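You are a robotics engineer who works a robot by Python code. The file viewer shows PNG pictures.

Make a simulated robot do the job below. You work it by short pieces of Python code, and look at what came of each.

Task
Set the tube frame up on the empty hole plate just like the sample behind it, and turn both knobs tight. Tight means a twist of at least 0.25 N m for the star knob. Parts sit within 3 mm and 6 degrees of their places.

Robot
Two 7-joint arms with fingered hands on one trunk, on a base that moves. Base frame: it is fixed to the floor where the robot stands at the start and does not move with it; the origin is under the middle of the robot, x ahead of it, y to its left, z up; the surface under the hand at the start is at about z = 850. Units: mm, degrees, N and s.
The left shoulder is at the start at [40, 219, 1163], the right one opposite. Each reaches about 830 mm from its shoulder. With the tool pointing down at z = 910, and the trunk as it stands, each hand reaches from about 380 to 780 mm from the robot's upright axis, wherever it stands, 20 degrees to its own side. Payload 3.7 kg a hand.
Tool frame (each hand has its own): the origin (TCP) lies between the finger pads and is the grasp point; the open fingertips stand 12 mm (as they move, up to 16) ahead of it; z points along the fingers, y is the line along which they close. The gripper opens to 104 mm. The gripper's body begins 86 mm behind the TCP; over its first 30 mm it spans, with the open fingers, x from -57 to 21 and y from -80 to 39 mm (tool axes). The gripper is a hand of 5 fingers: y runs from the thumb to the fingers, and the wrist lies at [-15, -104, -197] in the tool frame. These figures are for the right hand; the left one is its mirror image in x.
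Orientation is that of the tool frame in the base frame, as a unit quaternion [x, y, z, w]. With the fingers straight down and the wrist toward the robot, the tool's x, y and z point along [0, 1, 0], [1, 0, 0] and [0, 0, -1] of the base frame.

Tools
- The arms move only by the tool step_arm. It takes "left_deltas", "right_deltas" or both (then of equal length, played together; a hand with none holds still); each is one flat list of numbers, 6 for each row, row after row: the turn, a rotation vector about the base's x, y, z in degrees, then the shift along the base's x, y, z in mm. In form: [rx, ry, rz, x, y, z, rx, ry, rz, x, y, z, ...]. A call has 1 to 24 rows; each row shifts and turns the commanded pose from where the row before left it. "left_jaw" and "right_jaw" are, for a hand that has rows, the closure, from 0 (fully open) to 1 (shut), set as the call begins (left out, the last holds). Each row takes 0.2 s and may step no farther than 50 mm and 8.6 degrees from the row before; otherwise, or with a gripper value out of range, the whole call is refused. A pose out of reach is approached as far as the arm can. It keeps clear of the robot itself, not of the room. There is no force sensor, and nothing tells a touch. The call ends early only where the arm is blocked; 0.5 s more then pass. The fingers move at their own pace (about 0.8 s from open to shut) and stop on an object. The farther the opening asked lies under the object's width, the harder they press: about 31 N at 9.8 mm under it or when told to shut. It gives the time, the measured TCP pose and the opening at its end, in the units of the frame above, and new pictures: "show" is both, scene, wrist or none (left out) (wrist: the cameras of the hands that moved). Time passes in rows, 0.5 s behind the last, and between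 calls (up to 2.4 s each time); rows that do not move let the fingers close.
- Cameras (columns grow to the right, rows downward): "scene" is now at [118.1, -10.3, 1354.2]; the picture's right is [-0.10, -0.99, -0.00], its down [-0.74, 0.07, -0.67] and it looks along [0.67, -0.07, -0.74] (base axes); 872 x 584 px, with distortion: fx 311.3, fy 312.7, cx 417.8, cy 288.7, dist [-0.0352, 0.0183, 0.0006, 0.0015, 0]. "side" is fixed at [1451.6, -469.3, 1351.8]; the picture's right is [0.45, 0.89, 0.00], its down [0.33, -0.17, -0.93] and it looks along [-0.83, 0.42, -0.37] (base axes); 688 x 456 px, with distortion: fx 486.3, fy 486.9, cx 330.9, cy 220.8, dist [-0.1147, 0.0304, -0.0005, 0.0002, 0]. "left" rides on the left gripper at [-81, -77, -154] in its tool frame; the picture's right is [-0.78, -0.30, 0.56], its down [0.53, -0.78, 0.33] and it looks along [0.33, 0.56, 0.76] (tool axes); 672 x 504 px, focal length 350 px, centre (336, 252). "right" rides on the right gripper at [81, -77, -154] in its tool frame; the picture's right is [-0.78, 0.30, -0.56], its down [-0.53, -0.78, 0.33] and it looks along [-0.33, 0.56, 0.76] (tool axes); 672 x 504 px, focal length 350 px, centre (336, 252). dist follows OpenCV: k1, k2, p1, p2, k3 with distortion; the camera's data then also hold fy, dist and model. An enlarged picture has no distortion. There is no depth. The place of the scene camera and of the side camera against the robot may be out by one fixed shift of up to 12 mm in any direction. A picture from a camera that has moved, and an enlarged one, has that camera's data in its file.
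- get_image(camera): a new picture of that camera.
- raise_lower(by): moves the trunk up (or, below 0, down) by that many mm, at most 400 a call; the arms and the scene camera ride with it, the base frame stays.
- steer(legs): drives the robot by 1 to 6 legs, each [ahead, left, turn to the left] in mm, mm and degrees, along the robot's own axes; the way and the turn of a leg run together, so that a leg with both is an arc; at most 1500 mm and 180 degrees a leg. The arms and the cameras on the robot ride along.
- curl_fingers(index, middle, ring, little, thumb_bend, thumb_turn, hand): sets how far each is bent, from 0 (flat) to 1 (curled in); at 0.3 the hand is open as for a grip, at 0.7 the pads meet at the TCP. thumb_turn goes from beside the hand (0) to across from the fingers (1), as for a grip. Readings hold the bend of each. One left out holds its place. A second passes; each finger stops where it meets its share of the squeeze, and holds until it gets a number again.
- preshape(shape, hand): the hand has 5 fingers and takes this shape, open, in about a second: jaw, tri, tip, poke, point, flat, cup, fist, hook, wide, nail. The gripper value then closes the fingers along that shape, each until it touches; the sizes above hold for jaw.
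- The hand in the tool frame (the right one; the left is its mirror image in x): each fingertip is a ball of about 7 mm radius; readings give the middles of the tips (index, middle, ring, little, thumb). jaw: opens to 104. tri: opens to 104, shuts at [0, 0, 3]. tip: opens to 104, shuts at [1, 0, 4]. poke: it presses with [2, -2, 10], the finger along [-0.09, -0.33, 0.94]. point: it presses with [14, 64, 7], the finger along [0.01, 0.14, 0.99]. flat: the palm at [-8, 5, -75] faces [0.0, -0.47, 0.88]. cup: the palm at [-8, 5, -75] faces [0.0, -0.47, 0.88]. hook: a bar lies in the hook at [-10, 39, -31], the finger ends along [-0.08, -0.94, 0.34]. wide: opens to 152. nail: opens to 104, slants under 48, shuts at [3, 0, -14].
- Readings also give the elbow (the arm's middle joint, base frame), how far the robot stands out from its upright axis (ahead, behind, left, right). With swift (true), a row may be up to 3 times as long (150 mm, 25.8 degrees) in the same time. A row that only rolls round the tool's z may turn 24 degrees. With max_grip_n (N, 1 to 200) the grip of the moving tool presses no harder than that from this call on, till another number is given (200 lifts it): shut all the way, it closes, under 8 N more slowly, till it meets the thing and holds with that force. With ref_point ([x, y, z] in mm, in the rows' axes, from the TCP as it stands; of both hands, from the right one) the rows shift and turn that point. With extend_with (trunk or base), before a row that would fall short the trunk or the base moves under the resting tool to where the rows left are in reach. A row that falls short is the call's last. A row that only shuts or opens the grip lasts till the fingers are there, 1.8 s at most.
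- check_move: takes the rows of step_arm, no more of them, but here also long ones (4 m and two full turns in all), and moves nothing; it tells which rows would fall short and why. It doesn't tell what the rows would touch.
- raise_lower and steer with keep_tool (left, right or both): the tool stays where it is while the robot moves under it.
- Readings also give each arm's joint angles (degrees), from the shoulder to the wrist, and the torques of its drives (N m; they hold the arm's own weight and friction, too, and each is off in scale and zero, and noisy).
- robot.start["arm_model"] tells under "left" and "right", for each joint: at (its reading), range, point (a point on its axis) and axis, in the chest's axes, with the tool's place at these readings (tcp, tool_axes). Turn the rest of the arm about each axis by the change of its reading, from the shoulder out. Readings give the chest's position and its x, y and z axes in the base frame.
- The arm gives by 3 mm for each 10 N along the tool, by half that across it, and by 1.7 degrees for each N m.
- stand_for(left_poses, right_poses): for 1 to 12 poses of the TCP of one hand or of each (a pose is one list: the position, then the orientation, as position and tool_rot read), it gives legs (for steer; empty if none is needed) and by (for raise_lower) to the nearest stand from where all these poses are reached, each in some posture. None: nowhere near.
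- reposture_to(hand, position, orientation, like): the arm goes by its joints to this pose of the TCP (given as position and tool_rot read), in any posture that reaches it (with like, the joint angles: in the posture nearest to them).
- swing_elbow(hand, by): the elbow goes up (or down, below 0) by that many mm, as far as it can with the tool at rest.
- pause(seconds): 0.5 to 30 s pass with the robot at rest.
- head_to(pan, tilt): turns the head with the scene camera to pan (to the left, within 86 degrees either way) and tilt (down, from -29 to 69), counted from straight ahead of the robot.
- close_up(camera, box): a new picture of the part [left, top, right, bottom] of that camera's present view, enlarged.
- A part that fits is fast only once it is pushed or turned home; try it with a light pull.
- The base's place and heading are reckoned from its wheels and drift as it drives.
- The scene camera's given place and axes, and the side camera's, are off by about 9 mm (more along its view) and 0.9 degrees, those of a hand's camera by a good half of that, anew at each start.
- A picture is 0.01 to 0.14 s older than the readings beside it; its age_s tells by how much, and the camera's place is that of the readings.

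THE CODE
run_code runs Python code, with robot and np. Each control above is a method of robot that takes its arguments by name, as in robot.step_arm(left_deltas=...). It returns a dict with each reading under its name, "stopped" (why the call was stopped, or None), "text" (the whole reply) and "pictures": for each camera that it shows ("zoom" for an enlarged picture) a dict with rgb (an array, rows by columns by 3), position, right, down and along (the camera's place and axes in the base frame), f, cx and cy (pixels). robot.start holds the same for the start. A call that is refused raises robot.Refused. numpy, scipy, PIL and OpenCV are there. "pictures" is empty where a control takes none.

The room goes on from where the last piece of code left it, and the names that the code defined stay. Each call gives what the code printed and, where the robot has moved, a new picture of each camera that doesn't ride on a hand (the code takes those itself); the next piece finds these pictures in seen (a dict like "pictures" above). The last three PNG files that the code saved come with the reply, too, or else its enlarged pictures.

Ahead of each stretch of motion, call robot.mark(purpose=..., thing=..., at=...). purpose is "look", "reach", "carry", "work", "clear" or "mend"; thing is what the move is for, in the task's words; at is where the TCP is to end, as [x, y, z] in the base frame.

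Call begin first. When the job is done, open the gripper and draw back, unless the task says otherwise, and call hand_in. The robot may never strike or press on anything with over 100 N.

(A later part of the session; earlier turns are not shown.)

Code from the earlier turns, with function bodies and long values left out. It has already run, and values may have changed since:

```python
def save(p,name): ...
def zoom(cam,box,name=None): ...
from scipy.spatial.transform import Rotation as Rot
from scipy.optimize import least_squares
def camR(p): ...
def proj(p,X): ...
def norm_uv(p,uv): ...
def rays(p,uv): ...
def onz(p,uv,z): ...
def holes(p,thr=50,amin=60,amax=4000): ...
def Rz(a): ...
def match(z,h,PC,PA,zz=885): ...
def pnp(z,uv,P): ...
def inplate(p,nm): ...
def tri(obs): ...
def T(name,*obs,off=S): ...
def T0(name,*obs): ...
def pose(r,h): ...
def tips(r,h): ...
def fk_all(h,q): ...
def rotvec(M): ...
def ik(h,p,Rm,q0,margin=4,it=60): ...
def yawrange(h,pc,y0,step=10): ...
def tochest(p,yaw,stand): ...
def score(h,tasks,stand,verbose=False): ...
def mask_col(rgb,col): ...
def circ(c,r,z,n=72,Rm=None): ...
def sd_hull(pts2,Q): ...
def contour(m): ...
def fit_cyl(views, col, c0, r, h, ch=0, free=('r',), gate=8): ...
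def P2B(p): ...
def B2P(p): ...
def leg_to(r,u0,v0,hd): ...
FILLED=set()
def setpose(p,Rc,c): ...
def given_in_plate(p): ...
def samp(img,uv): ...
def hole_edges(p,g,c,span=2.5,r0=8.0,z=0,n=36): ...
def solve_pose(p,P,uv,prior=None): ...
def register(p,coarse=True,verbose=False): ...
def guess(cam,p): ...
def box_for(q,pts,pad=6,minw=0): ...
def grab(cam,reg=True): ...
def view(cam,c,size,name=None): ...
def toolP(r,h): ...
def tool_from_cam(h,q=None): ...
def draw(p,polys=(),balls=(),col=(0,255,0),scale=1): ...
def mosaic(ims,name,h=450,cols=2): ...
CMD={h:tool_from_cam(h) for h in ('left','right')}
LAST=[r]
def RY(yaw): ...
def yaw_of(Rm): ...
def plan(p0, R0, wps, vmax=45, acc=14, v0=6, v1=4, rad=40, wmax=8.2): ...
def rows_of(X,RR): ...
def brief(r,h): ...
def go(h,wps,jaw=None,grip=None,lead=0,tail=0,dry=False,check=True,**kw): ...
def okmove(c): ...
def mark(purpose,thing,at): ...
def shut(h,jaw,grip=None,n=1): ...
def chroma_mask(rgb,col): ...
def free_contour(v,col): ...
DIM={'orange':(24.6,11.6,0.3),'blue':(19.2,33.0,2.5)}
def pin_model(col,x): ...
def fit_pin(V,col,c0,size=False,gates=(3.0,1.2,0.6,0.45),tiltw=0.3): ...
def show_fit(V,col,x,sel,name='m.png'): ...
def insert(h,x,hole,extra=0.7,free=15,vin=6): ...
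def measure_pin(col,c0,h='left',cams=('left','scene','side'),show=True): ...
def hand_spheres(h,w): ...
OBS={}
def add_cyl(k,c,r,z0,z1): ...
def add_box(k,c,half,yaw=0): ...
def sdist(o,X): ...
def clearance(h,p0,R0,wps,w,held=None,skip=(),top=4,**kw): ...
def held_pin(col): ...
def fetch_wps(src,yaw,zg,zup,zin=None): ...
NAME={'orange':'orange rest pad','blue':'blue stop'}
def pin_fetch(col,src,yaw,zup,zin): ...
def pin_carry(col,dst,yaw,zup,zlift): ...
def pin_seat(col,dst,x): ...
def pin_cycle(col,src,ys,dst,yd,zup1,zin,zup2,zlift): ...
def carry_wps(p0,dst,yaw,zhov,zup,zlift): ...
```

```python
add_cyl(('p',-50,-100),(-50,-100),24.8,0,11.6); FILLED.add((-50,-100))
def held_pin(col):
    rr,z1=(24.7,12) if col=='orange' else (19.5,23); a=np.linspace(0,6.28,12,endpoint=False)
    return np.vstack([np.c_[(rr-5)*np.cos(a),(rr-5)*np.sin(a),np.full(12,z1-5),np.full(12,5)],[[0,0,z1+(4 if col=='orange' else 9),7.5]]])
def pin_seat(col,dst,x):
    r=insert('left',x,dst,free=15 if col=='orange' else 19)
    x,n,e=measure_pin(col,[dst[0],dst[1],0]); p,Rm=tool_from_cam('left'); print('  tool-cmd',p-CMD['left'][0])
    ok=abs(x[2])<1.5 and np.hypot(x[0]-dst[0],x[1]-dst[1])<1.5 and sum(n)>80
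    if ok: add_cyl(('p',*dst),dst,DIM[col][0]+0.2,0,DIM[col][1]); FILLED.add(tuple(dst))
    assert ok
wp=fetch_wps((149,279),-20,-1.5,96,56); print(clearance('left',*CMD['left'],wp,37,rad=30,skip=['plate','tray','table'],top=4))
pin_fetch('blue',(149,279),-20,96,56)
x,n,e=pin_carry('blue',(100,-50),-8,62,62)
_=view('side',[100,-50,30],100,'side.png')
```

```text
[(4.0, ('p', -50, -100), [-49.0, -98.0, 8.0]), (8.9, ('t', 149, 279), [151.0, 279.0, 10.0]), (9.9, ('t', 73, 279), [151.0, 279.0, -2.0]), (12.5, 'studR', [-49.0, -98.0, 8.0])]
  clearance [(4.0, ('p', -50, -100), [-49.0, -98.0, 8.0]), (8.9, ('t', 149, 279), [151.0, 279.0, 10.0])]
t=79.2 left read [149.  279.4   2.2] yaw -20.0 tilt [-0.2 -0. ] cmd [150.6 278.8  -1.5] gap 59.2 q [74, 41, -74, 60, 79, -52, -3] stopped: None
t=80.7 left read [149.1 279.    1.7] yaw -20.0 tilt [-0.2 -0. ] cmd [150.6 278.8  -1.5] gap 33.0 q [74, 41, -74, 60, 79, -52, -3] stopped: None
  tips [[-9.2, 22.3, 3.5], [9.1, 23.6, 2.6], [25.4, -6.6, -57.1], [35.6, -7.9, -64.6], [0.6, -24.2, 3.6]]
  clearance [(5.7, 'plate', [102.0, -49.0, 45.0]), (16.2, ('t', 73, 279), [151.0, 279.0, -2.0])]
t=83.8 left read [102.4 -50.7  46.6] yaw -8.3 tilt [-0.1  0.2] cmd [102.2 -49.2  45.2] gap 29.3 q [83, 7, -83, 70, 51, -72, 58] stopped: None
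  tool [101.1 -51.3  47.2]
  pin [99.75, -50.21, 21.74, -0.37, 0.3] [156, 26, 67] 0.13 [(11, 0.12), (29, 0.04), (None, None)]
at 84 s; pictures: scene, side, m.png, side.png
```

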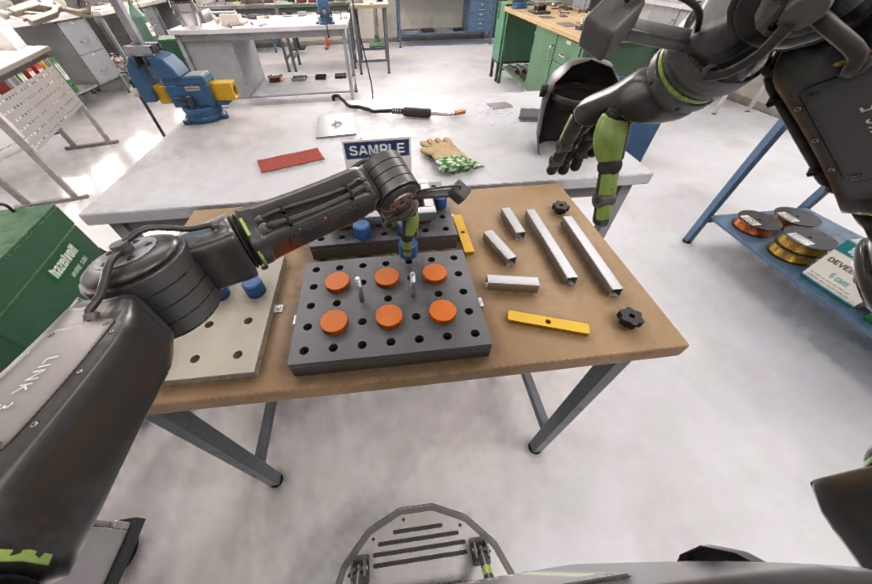

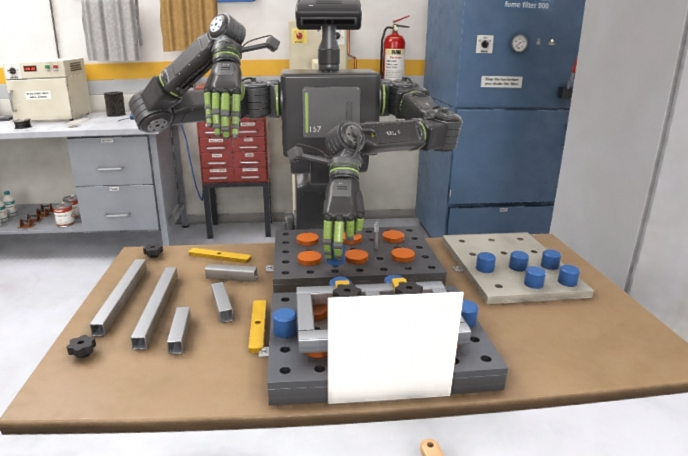

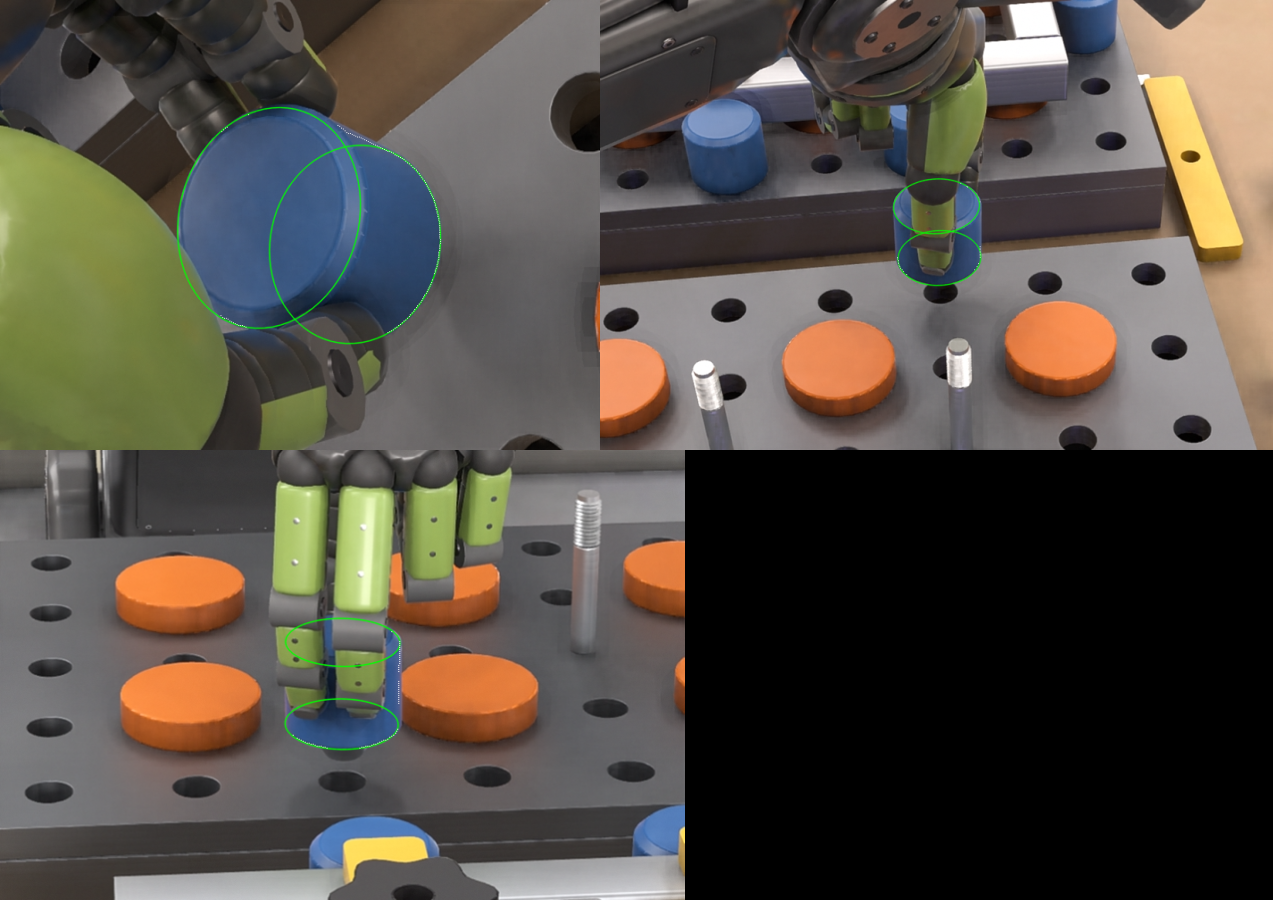

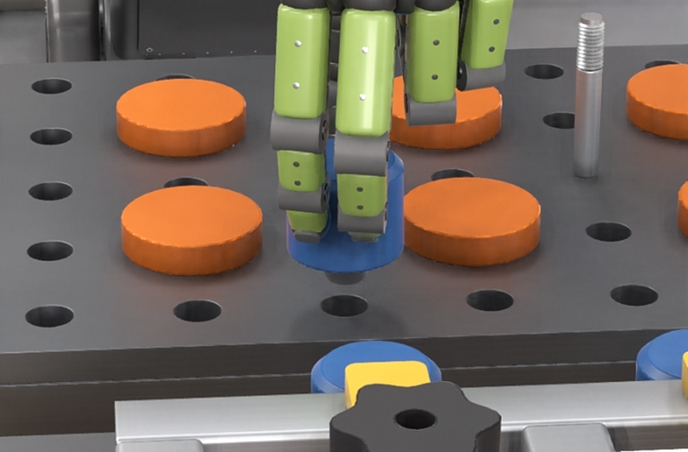

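```python
def pin_seat(col,dst,x):
    r=insert('left',x,dst,free=15)
    x,n,e=measure_pin(col,[dst[0],dst[1],0]); p,Rm=tool_from_cam('left'); print('  tool-cmd',p-CMD['left'][0])
    ok=abs(x[2])<1.5 and np.hypot(x[0]-dst[0],x[1]-dst[1])<1.5 and sum(n)>60
    if ok: add_cyl(('p',*dst),dst,DIM[col][0]+0.2,0,DIM[col][1]); FILLED.add(tuple(dst))
    assert ok
def held_pin(col):
    rr,z1=(24.7,12) if col=='orange' else (19.5,24); a=np.linspace(0,6.28,12,endpoint=False)
    return np.vstack([np.c_[(rr-5)*np.cos(a),(rr-5)*np.sin(a),np.full(12,z1-5),np.full(12,5)],[[0,0,z1+4,7.5]]])
pin_seat('blue',(100,-50),x)
pin_cycle('blue',(149,355),-15,(100,50),-15,66,50,60,60)
```

```text
t=85.9 left read [101.9 -49.9  25.2] yaw -8.0 tilt [-0.3  0. ] cmd [102.5 -48.9  22.8] gap 29.2 q [81, 7, -84, 69, 49, -70, 58] stopped: None
  pin [100.49, -49.6, -0.26, -0.62, -1.69] [86, 64, 49] 0.18 [(11, 0.14), (27, 0.04), (None, None)]
  tool-cmd [-0.9 -0.7  3. ]
  clearance [(7.6, ('t', 73, 355), [151.0, 355.0, -2.0]), (8.3, ('p', 100, -50), [102.0, -49.0, 29.0])]
t=90.9 left read [150.5 355.5   3.2] yaw -14.7 tilt [-0.2 -0. ] cmd [150.6 354.8  -1.5] gap 59.1 q [75, 44, -73, 54, 83, -52, -9] stopped: None
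t=92.8 left read [150.5 355.7   3. ] yaw -14.7 tilt [-0.1  0.1] cmd [150.6 354.8  -1.5] gap 32.1 q [75, 44, -73, 54, 83, -52, -9] stopped: None
  tips [[-9.0, 22.2, 4.0], [9.0, 22.0, 4.0], [25.9, -6.5, -61.2], [35.6, -7.9, -67.0], [-0.1, -24.8, 2.8]]
  clearance [(9.7, 'plate', [102.0, 51.0, 45.0]), (14.6, ('t', 73, 355), [151.0, 355.0, -2.0])]
t=96.4 left read [102.3  50.3  47.5] yaw -14.6 tilt [-0.1  0.2] cmd [102.2  50.8  45.2] gap 29.9 q [82, 25, -82, 81, 57, -66, 45] stopped: None
  tool [100.9  51.5  48.5]
  pin [100.05, 50.93, 21.91, -0.73, -0.48] [185, 10, 57] 0.15 [(11, 0.13), (31, 0.06), (None, None)]
t=98.1 left read [101.1  49.9  25.5] yaw -14.9 tilt [0.1 0.1] cmd [102.1  50.   22.6] gap 30.0 q [80, 25, -83, 81, 55, -64, 46] stopped: None
  pin [100.76, 49.89, -0.66, 0.1, -2.68] [201, 38, 35] 0.22 [(10, 0.2), (28, 0.04), (None, None)]
  tool-cmd [-1.5  0.1  3.5]
at 98 s; pictures: scene, side, m.png
```

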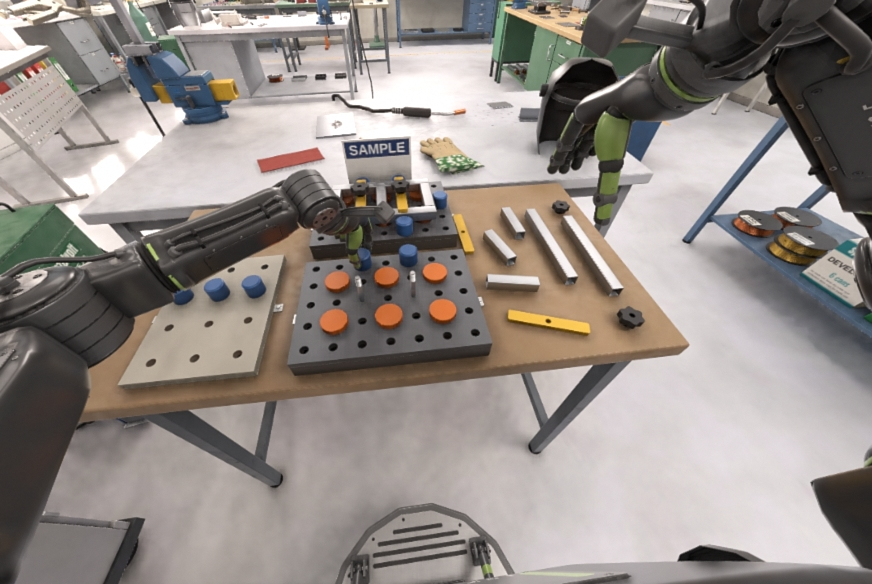

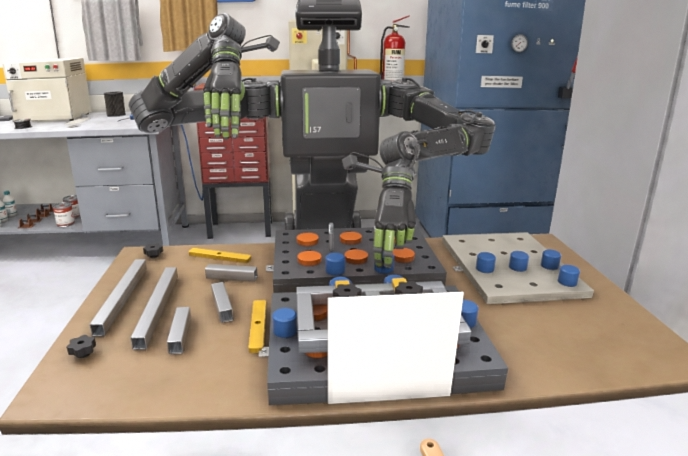

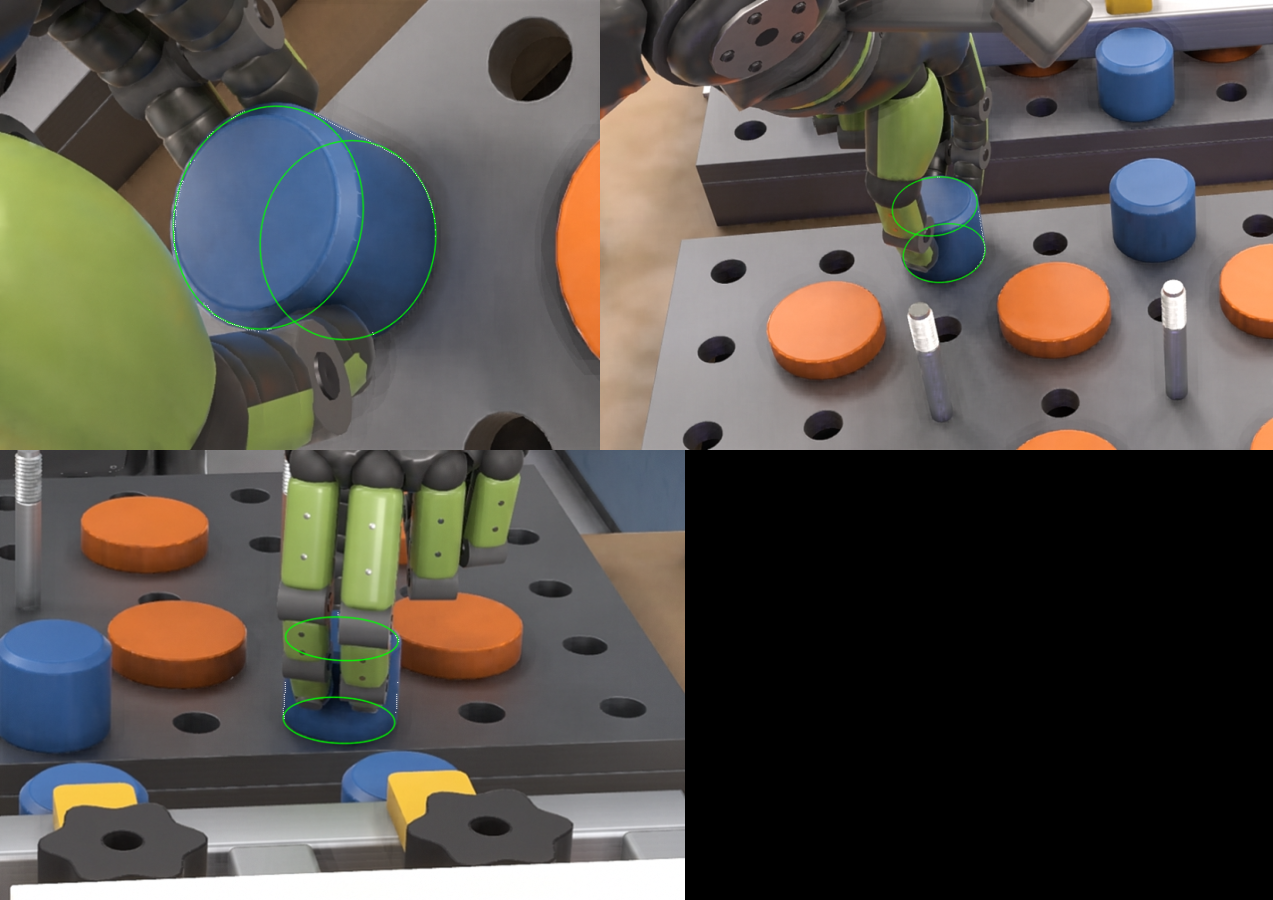

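```python
V=[view(c,[100,-50,16],100) for c in ('scene','side')]
x_,n,e,sel=fit_pin(V,'blue',[100,-50,0],size=True,tiltw=5); print(x_.round(2).tolist(),n,e)
DIM['blue']=(float(np.clip(x_[5],19.2,19.7)),33.0,2.5)
def pin_fetch(col,src,yaw,zup,zin):
    zg=-3.5; jaw=0.44
    wp=fetch_wps(src,yaw,zg,zup,zin)
    cl=clearance('left',*CMD['left'],wp,37,rad=30,skip=['plate','tray','table'],top=2); print('  clearance',cl); assert cl[0][0]>3
    mark('reach',NAME[col],(src[0],src[1],zg))
    r=go('left',wp,jaw=jaw,lead=1,rad=30,v0=4)
    p,_=toolP(r,'left'); assert np.linalg.norm(p-CMD['left'][0])<7
    r=shut('left',1.0,grip=20); assert 26<r['left_finger_gap']<38
    OBS.pop(('t',*src))
def carry_wps(p0,dst,yaw,zhov,zup,zlift):
    d=np.array([dst[0]+2.0,dst[1]-0.2]); wp=[([p0[0],p0[1],zlift],None,22)]
    if zup>zlift+20: wp.append(([p0[0]*0.5+d[0]*0.5,170,zup-6],RY((yaw+yaw_of(CMD['left'][1]))/2)))
    return wp+[([d[0],d[1],zup],RY(yaw)),([d[0],d[1],zhov],None,25)]
for dst in ((-100,-50),(-100,50)):
  for zup in (70,85,100):
    g=[150.6,431,-3.5] if dst[1]<0 else [74.6,431,-3.5]
    print(dst,zup,clearance('left',g,RY(-10),carry_wps(g,dst,-15,45,zup,62),25,held=held_pin('blue'),skip=[('t',149,431),('t',int(g[0]-1),431),'tray','plate','table'],rad=30,top=2))
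```

```text
[99.72, -49.56, 0.1, 0.03, -0.0, 19.25, 32.9] [60, 120] 0.14
(-100, -50) 70 [(0.6, 'studL', [-35.0, 71.0, 68.0]), (13.0, ('t', 73, 431), [151.0, 431.0, -4.0])]
(-100, -50) 85 [(6.8, 'studL', [-31.0, 69.0, 82.0]), (13.0, ('t', 73, 431), [151.0, 431.0, -4.0])]
(-100, -50) 100 [(13.0, ('t', 73, 431), [151.0, 431.0, -4.0]), (17.4, 'studL', [-29.0, 72.0, 97.0])]
(-100, 50) 70 [(20.4, ('t', 73, 355), [45.0, 366.0, 63.0]), (21.0, ('p', -50, 100), [-66.0, 121.0, 69.0])]
(-100, 50) 85 [(21.3, ('t', 73, 355), [54.0, 370.0, 66.0]), (26.4, ('p', -50, 0), [-98.0, 50.0, 45.0])]
(-100, 50) 100 [(24.6, ('t', 73, 355), [57.0, 377.0, 69.0]), (26.4, ('p', -50, 0), [-98.0, 50.0, 45.0])]
at 98 s; pictures: 251_zoom.png, 252_zoom.png
```

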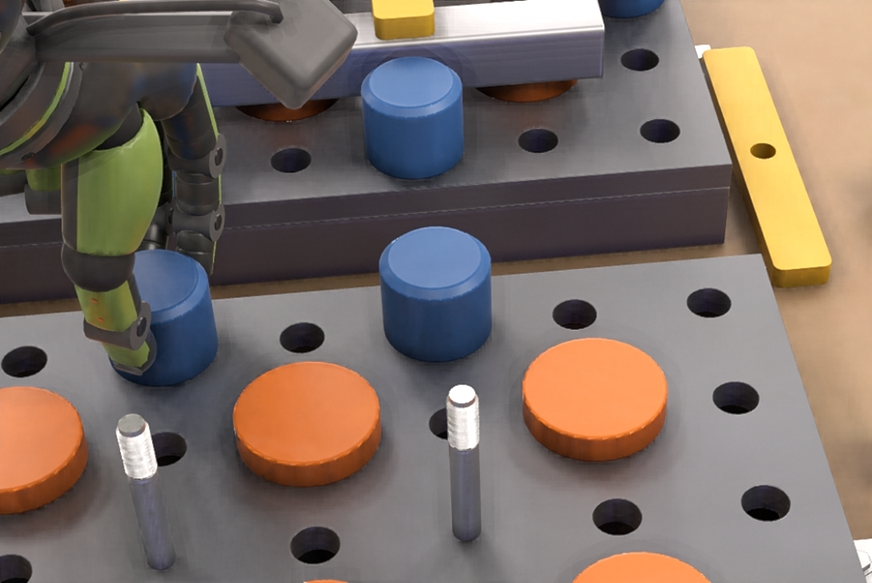

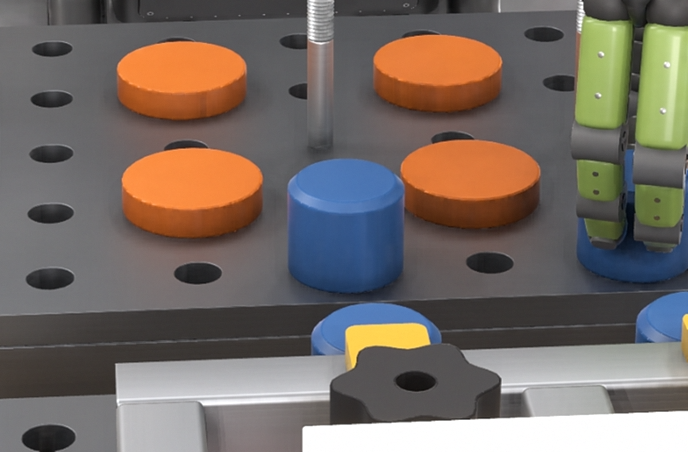

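```python
pin_cycle('blue',(149,431),-12,(-100,-50),-15,66,50,98,62)
pin_cycle('blue',(73,431),-25,(-100,50),-20,90,50,66,62)
```

```text
clearance [(5.9, ('t', 73, 431), [151.0, 431.0, -4.0]), (8.6, ('p', 100, 50), [102.0, 50.0, 35.0])]
t=103.0 left read [149.  431.3  -0.4] yaw -11.9 tilt [-0.2 -0. ] cmd [150.6 430.8  -3.5] gap 58.2 q [75, 43, -68, 38, 88, -54, -25] stopped: None
t=104.5 left read [149.2 431.1  -0.7] yaw -11.9 tilt [-0.2 -0. ] cmd [150.6 430.8  -3.5] gap 31.4 q [75, 43, -68, 38, 88, -54, -24] stopped: None
  tips [[-8.1, 21.4, 4.3], [8.9, 21.8, 3.7], [25.2, -6.7, -57.2], [35.7, -8.2, -63.2], [0.0, -25.1, 3.0]]
  clearance [(9.7, 'plate', [-98.0, -50.0, 45.0]), (13.4, ('t', 73, 431), [151.0, 431.0, -4.0])]
t=109.6 left read [-98.5 -47.5  47.8] yaw -14.8 tilt [-0.4  0.1] cmd [-98.  -50.2  45.2] gap 28.5 q [83, 18, -86, 118, 48, -90, 83] stopped: None
  tool [-98.7 -47.4  48.6]
  pin [-99.54, -47.56, 24.42, 0.73, -2.2] [155, 75, 13] 0.14 [(13, 0.06), (17, 0.04), (None, None)]
t=110.8 left read [-97.4 -51.3  23.8] yaw -14.6 tilt [-0.3  0.1] cmd [-98.8 -52.7  20.1] gap 28.3 q [80, 18, -89, 117, 44, -88, 84] stopped: None
  pin [-100.18, -50.39, 0.24, 1.5, -2.13] [115, 84, 18] 0.16 [(10, 0.05), (19, 0.04), (None, None)]
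  tool-cmd [-0.5  1.7  4.2]
  clearance [(0.8, ('p', -50, -100), [-99.0, -53.0, 20.0]), (8.7, ('p', -100, -50), [-99.0, -53.0, 26.0])]
Traceback (most recent call last):
  File "code33", line 3, in <module>
    pin_cycle('blue',(73,431),-25,(-100,50),-20,90,50,66,62)
    ~~~~~~~~~^^^^^^^^^^^^^^^^^^^^^^^^^^^^^^^^^^^^^^^^^^^^^^^
  File "code27", line 27, in pin_cycle
    pin_fetch(col,src,ys,zup1,zin); x,n,e=pin_carry(col,dst,yd,zup2,zlift)
    ~~~~~~~~~^^^^^^^^^^^^^^^^^^^^^
  File "code32", line 8, in pin_fetch
    cl=clearance('left',*CMD['left'],wp,37,rad=30,skip=['plate','tray','table'],top=2); print('  clearance',cl); assert cl[0][0]>3
                                                                                                                        ^^^^^^^^^^
AssertionError
at 111 s; pictures: scene, side, m.png
```

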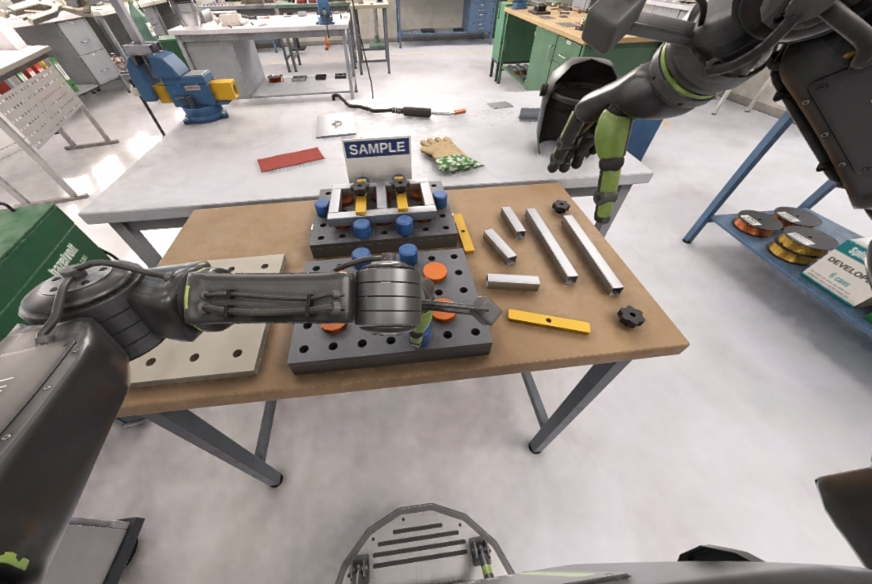

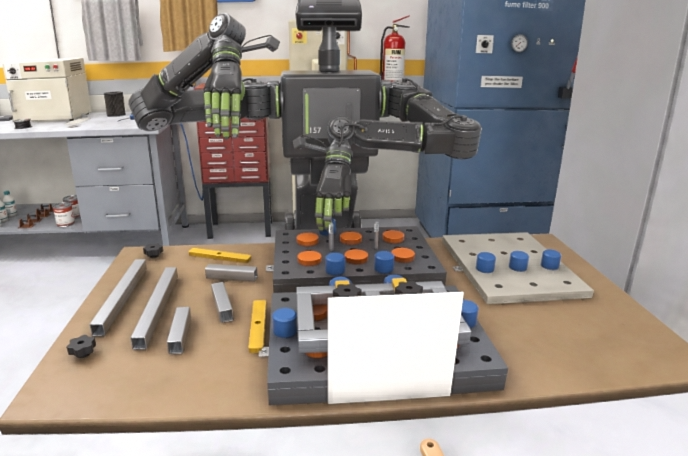

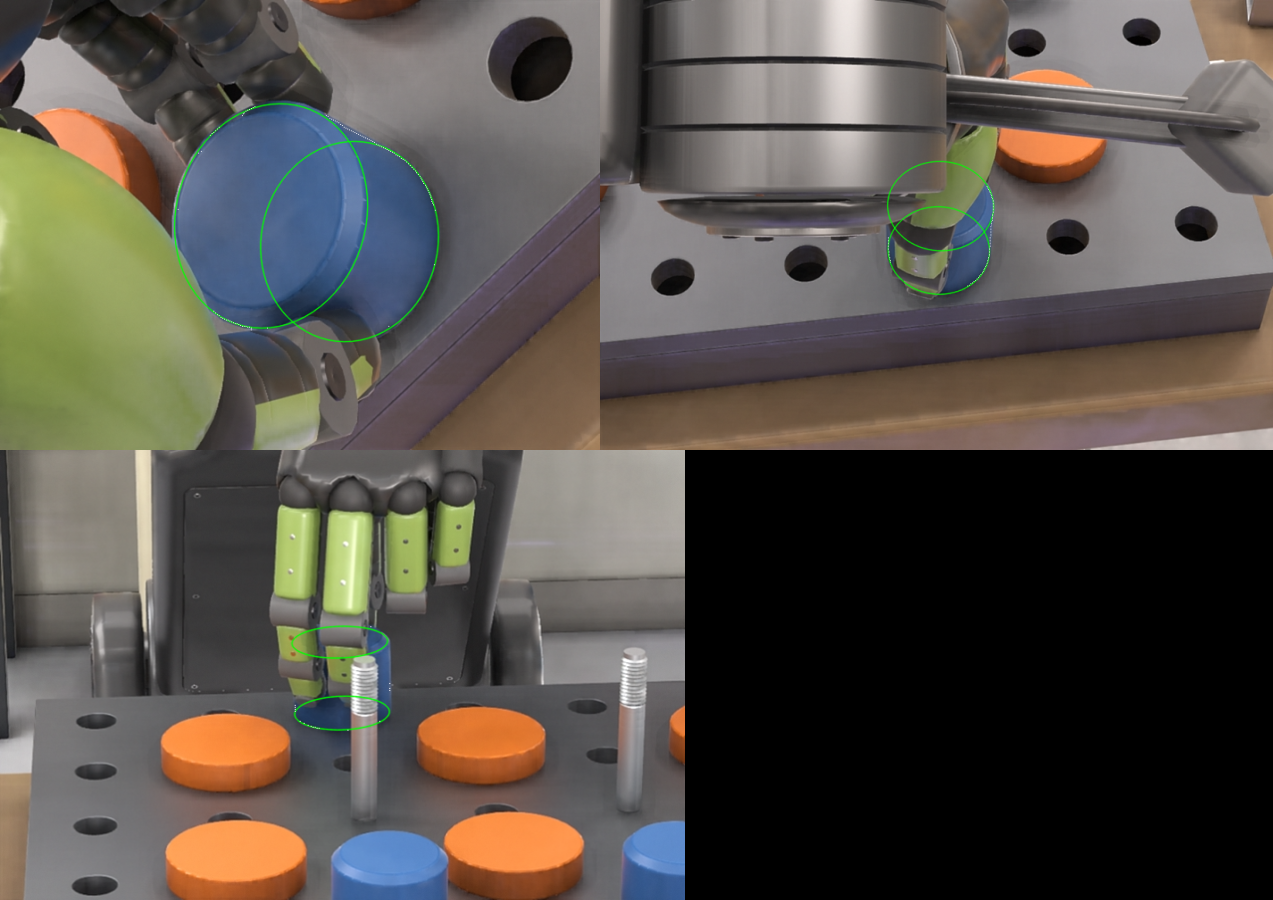

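```python
_cl=clearance
HOFF={'left':np.array([-0.8,0.6,3.2]),'right':np.zeros(3)}
def clearance(h,p0,R0,wps,w,**kw):
    o=HOFF[h]; return _cl(h,np.array(p0)+o,R0,[(np.array(x[0])+o,*x[1:]) for x in wps],w,**kw)
pin_cycle('blue',(73,431),-25,(-100,50),-15,90,50,66,62)
print(LAST[0]['text'])
```

```text
clearance [(3.4, ('p', -50, -100), [-100.0, -52.0, 23.0]), (9.6, ('p', -100, -50), [-100.0, -52.0, 23.0])]
t=115.9 left read [ 73.6 434.7  -2.5] yaw -24.9 tilt [-0.2  0. ] cmd [ 74.6 430.8  -3.5] gap 58.9 q [70, 60, -72, 61, 100, -53, -32] stopped: None
t=117.8 left read [ 75.6 433.5  -3.5] yaw -24.8 tilt [0. 0.] cmd [ 74.6 430.8  -3.5] gap 29.1 q [70, 60, -72, 61, 100, -53, -32] stopped: None
  tips [[-8.9, 23.2, 4.0], [7.9, 20.7, 3.7], [24.9, -7.2, -59.6], [36.0, -8.0, -65.9], [-0.5, -23.7, 2.2]]
  clearance [(12.9, 'plate', [-99.0, 50.0, 48.0]), (21.0, ('p', -50, 100), [-68.0, 118.0, 68.0])]
t=121.5 left read [-97.4  50.8  48.3] yaw -15.1 tilt [-0.3 -0. ] cmd [-98.   49.8  45.2] gap 28.0 q [80, 38, -84, 129, 48, -85, 75] stopped: None
  tool [-98.7  50.7  48.5]
  pin [-99.71, 47.57, 25.47, 1.01, -3.07] [190, 71, 36] 0.21 [(14, 0.07), (21, 0.05), (None, None)]
t=122.5 left read [-97.9  53.3  20.7] yaw -15.1 tilt [-0.1  0.1] cmd [-98.7  52.1  19. ] gap 28.4 q [77, 38, -86, 129, 44, -83, 75] stopped: None
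  pin [-100.19, 49.54, -0.23, 0.92, -2.96] [118, 78, 17] 0.16 [(9, 0.07), (23, 0.04), (None, None)]
  tool-cmd [-0.1  0.9  3.5]
time_s: 122.5
left_position: [529.8, 113.7, 913.3]
left_tool_rot: [0.897, 0.442, 0.0, -0.001]
left_finger_gap: 28.4
left_shape: tri
left_bend: [0.57, 0.6, 1.0, 1.0, 0.57, 1.0]
left_fingertips: [[-8.9, 23.2, 4.0], [8.7, 19.2, 3.4], [24.6, -4.8, -65.8], [37.1, -6.1, -71.0], [-0.6, -23.6, 3.5]]
left_joint angles: [76.6, 38.4, -85.6, 128.7, 43.6, -83.2, 75.1]
left_joint torques: [12.14, 0.02, 5.94, 1.51, -0.54, 0.47, 0.09]
left_elbow: [543.2, 469.8, 1099.7]
right_position: [434.8, -178.3, 1152.2]
right_tool_rot: [0.829, 0.559, 0.0, 0.0]
right_finger_gap: 103.6
right_shape: jaw
right_bend: [0.3, 0.3, 0.3, 0.3, 0.3, 0.97]
right_fingertips: [[5.9, 58.3, 2.9], [-11.0, 59.5, 3.9], [-28.3, 59.0, 0.3], [-42.3, 57.3, -18.3], [0.1, -59.4, 1.9]]
right_joint angles: [88.2, 53.7, -45.8, 118.2, -104.9, 109.6, -126.7]
right_joint torques: [12.61, 0.54, 4.54, -1.08, -0.56, -0.58, 0.13]
right_elbow: [168.7, -313.1, 1163.5]
left joints allow a turn about the tool's z of: [230.0, -100.0]
trunk travel left (down, up): [-396.0, 76.0]
robot x, y, heading: [116.8, 209.2, -22.1]
stands out: [512.0, 346.0, 463.0, 544.0]
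chest position: [122.8, 207.8, 1157.4]
chest axes: [[0.9274, -0.374, -0.0025], [0.374, 0.9274, 0.0005], [0.0021, -0.0014, 1.0]]
head pan, tilt: [-5.8, 47.7]
at 123 s; pictures: scene, side, m.png
```

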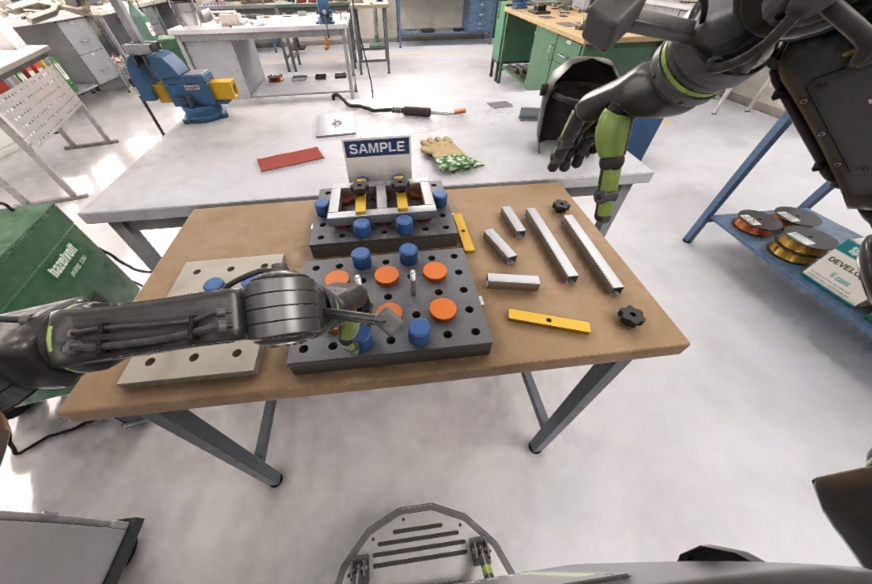

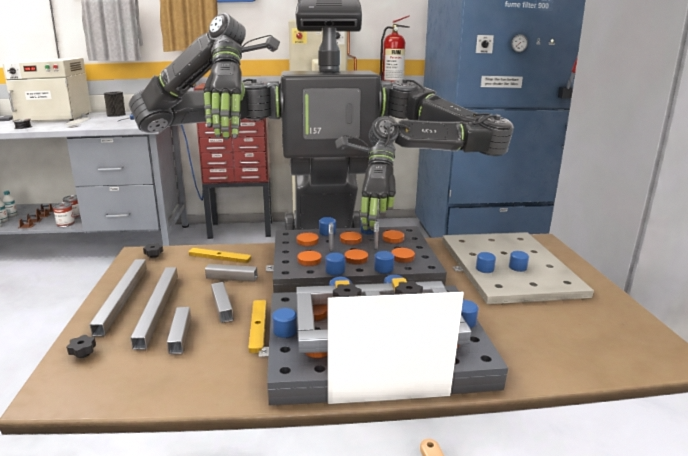

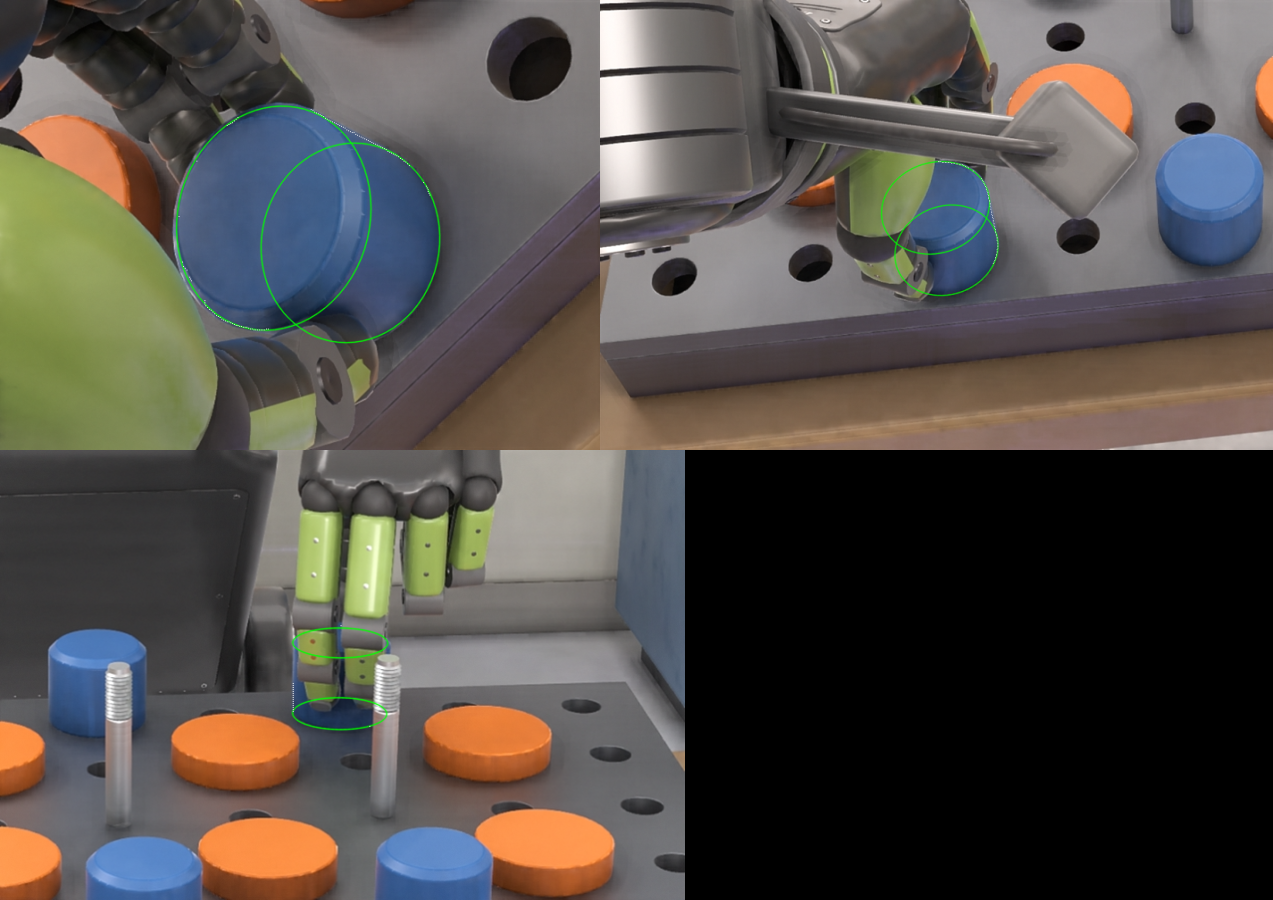

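```python
for cam in ('scene','right','side'):
    q=grab(cam); print(cam,q.get('n'),q.get('rms'),q['position'])
def rbox(c,Rm,L,W,H,rc,axis):
    # box with rounded edges along one axis: 'x' (tube) or 'z' (bar)
    a=np.linspace(0,np.pi/2,5); out=[]
    for s1 in (-1,1):
        for s2 in (-1,1):
            for s3 in (-1,1):
                if axis=='x': out.append(np.c_[np.full(5,s1*L/2),s2*(W/2-rc+rc*np.cos(a)),s3*(H/2-rc+rc*np.sin(a))])
                else: out.append(np.c_[s1*(L/2-rc+rc*np.cos(a)),s2*(W/2-rc+rc*np.sin(a)),np.full(5,s3*H/2)])
    return np.vstack(out)@Rm.T+c
def Rx6(x): return Rz(x[3])@Rot.from_euler('xy',x[4:6],degrees=True).as_matrix()   # yaw, roll, pitch
def box_polys(x,L,W,H):
    Rm=Rx6(x); s=np.array([[-1,-1],[1,-1],[1,1],[-1,1]])
    top=np.c_[s*[L/2,W/2],np.full(4,H/2)]; bot=top*[1,1,-1]
    return [top@Rm.T+x[:3],bot@Rm.T+x[:3]]+[np.array([a,b])@Rm.T+x[:3] for a,b in zip(top,bot)]
def fit_bar(V,x0,dims,size=False,flat=False,gates=(4,1.5,0.7,0.5)):
    x=np.r_[x0,dims].astype(float) if size else np.array(x0,float)
    C=[free_contour(v,'yellow')[::2] for v in V]; sc=[np.linalg.norm(x[:3]-v['position'])/v['f'] for v in V]
    def M(y): return rbox(y[:3],Rx6(y),*(y[6:9] if size else dims),3.5,'z')
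    for g in gates:
        sel=[Q[abs(sd_hull(proj(v,M(x)),Q)*s)<g] if len(Q) else Q for v,Q,s in zip(V,C,sc)]
        f=lambda y:np.concatenate([(sd_hull(proj(v,M(y)),Q)+0.5)*s for v,Q,s in zip(V,sel,sc) if len(Q)]+[y[4:6]*(20 if flat else 0.2)])
        s_=least_squares(f,x,loss='soft_l1',f_scale=0.2); x=s_.x
    return x,[len(q) for q in sel],round(float(np.sqrt((s_.fun[:-2]**2).mean())),2),sel
def dots(im,Q):
    for q in Q.astype(int): im[q[1],q[0]]=(255,0,0)
    return im
ims=[]; BAR={}
for nm,x0 in (('far',[227.7,-200.5,-36.7,0,0,0]),('near',[-71,-307,-36.5,77,0,0])):
    V=[view(c,x0[:3],210) for c in ('scene','right','side')]
    x,n,e,sel=fit_bar(V,x0,(150,24,10),size=True,flat=True,gates=(8,4,1.5,0.7,0.5)); print(nm,x.round(2).tolist(),n,e); BAR[nm]=x
    ims+=[dots(draw(v,box_polys(x,*x[6:9])),Q) for v,Q in zip(V,sel)]
mosaic(ims[:3],'m.png'); mosaic(ims[3:],'m2.png')
```

```text
scene 23 0.04 [-401.9  -19.1  458.9]
right 15 0.07 [-145.8 -173.8  415. ]
side None None [ 974.3 -132.   452.5]
far [224.48, -201.05, -39.33, 0.54, 0.0, 1.74, 148.72, 23.08, 8.55] [36, 201, 144] 0.19
near [-70.4, -307.11, -37.32, 70.08, -0.01, -0.04, 153.48, 23.22, 9.43] [265, 270, 367] 0.15
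at 123 s; pictures: m.png, m2.png
```

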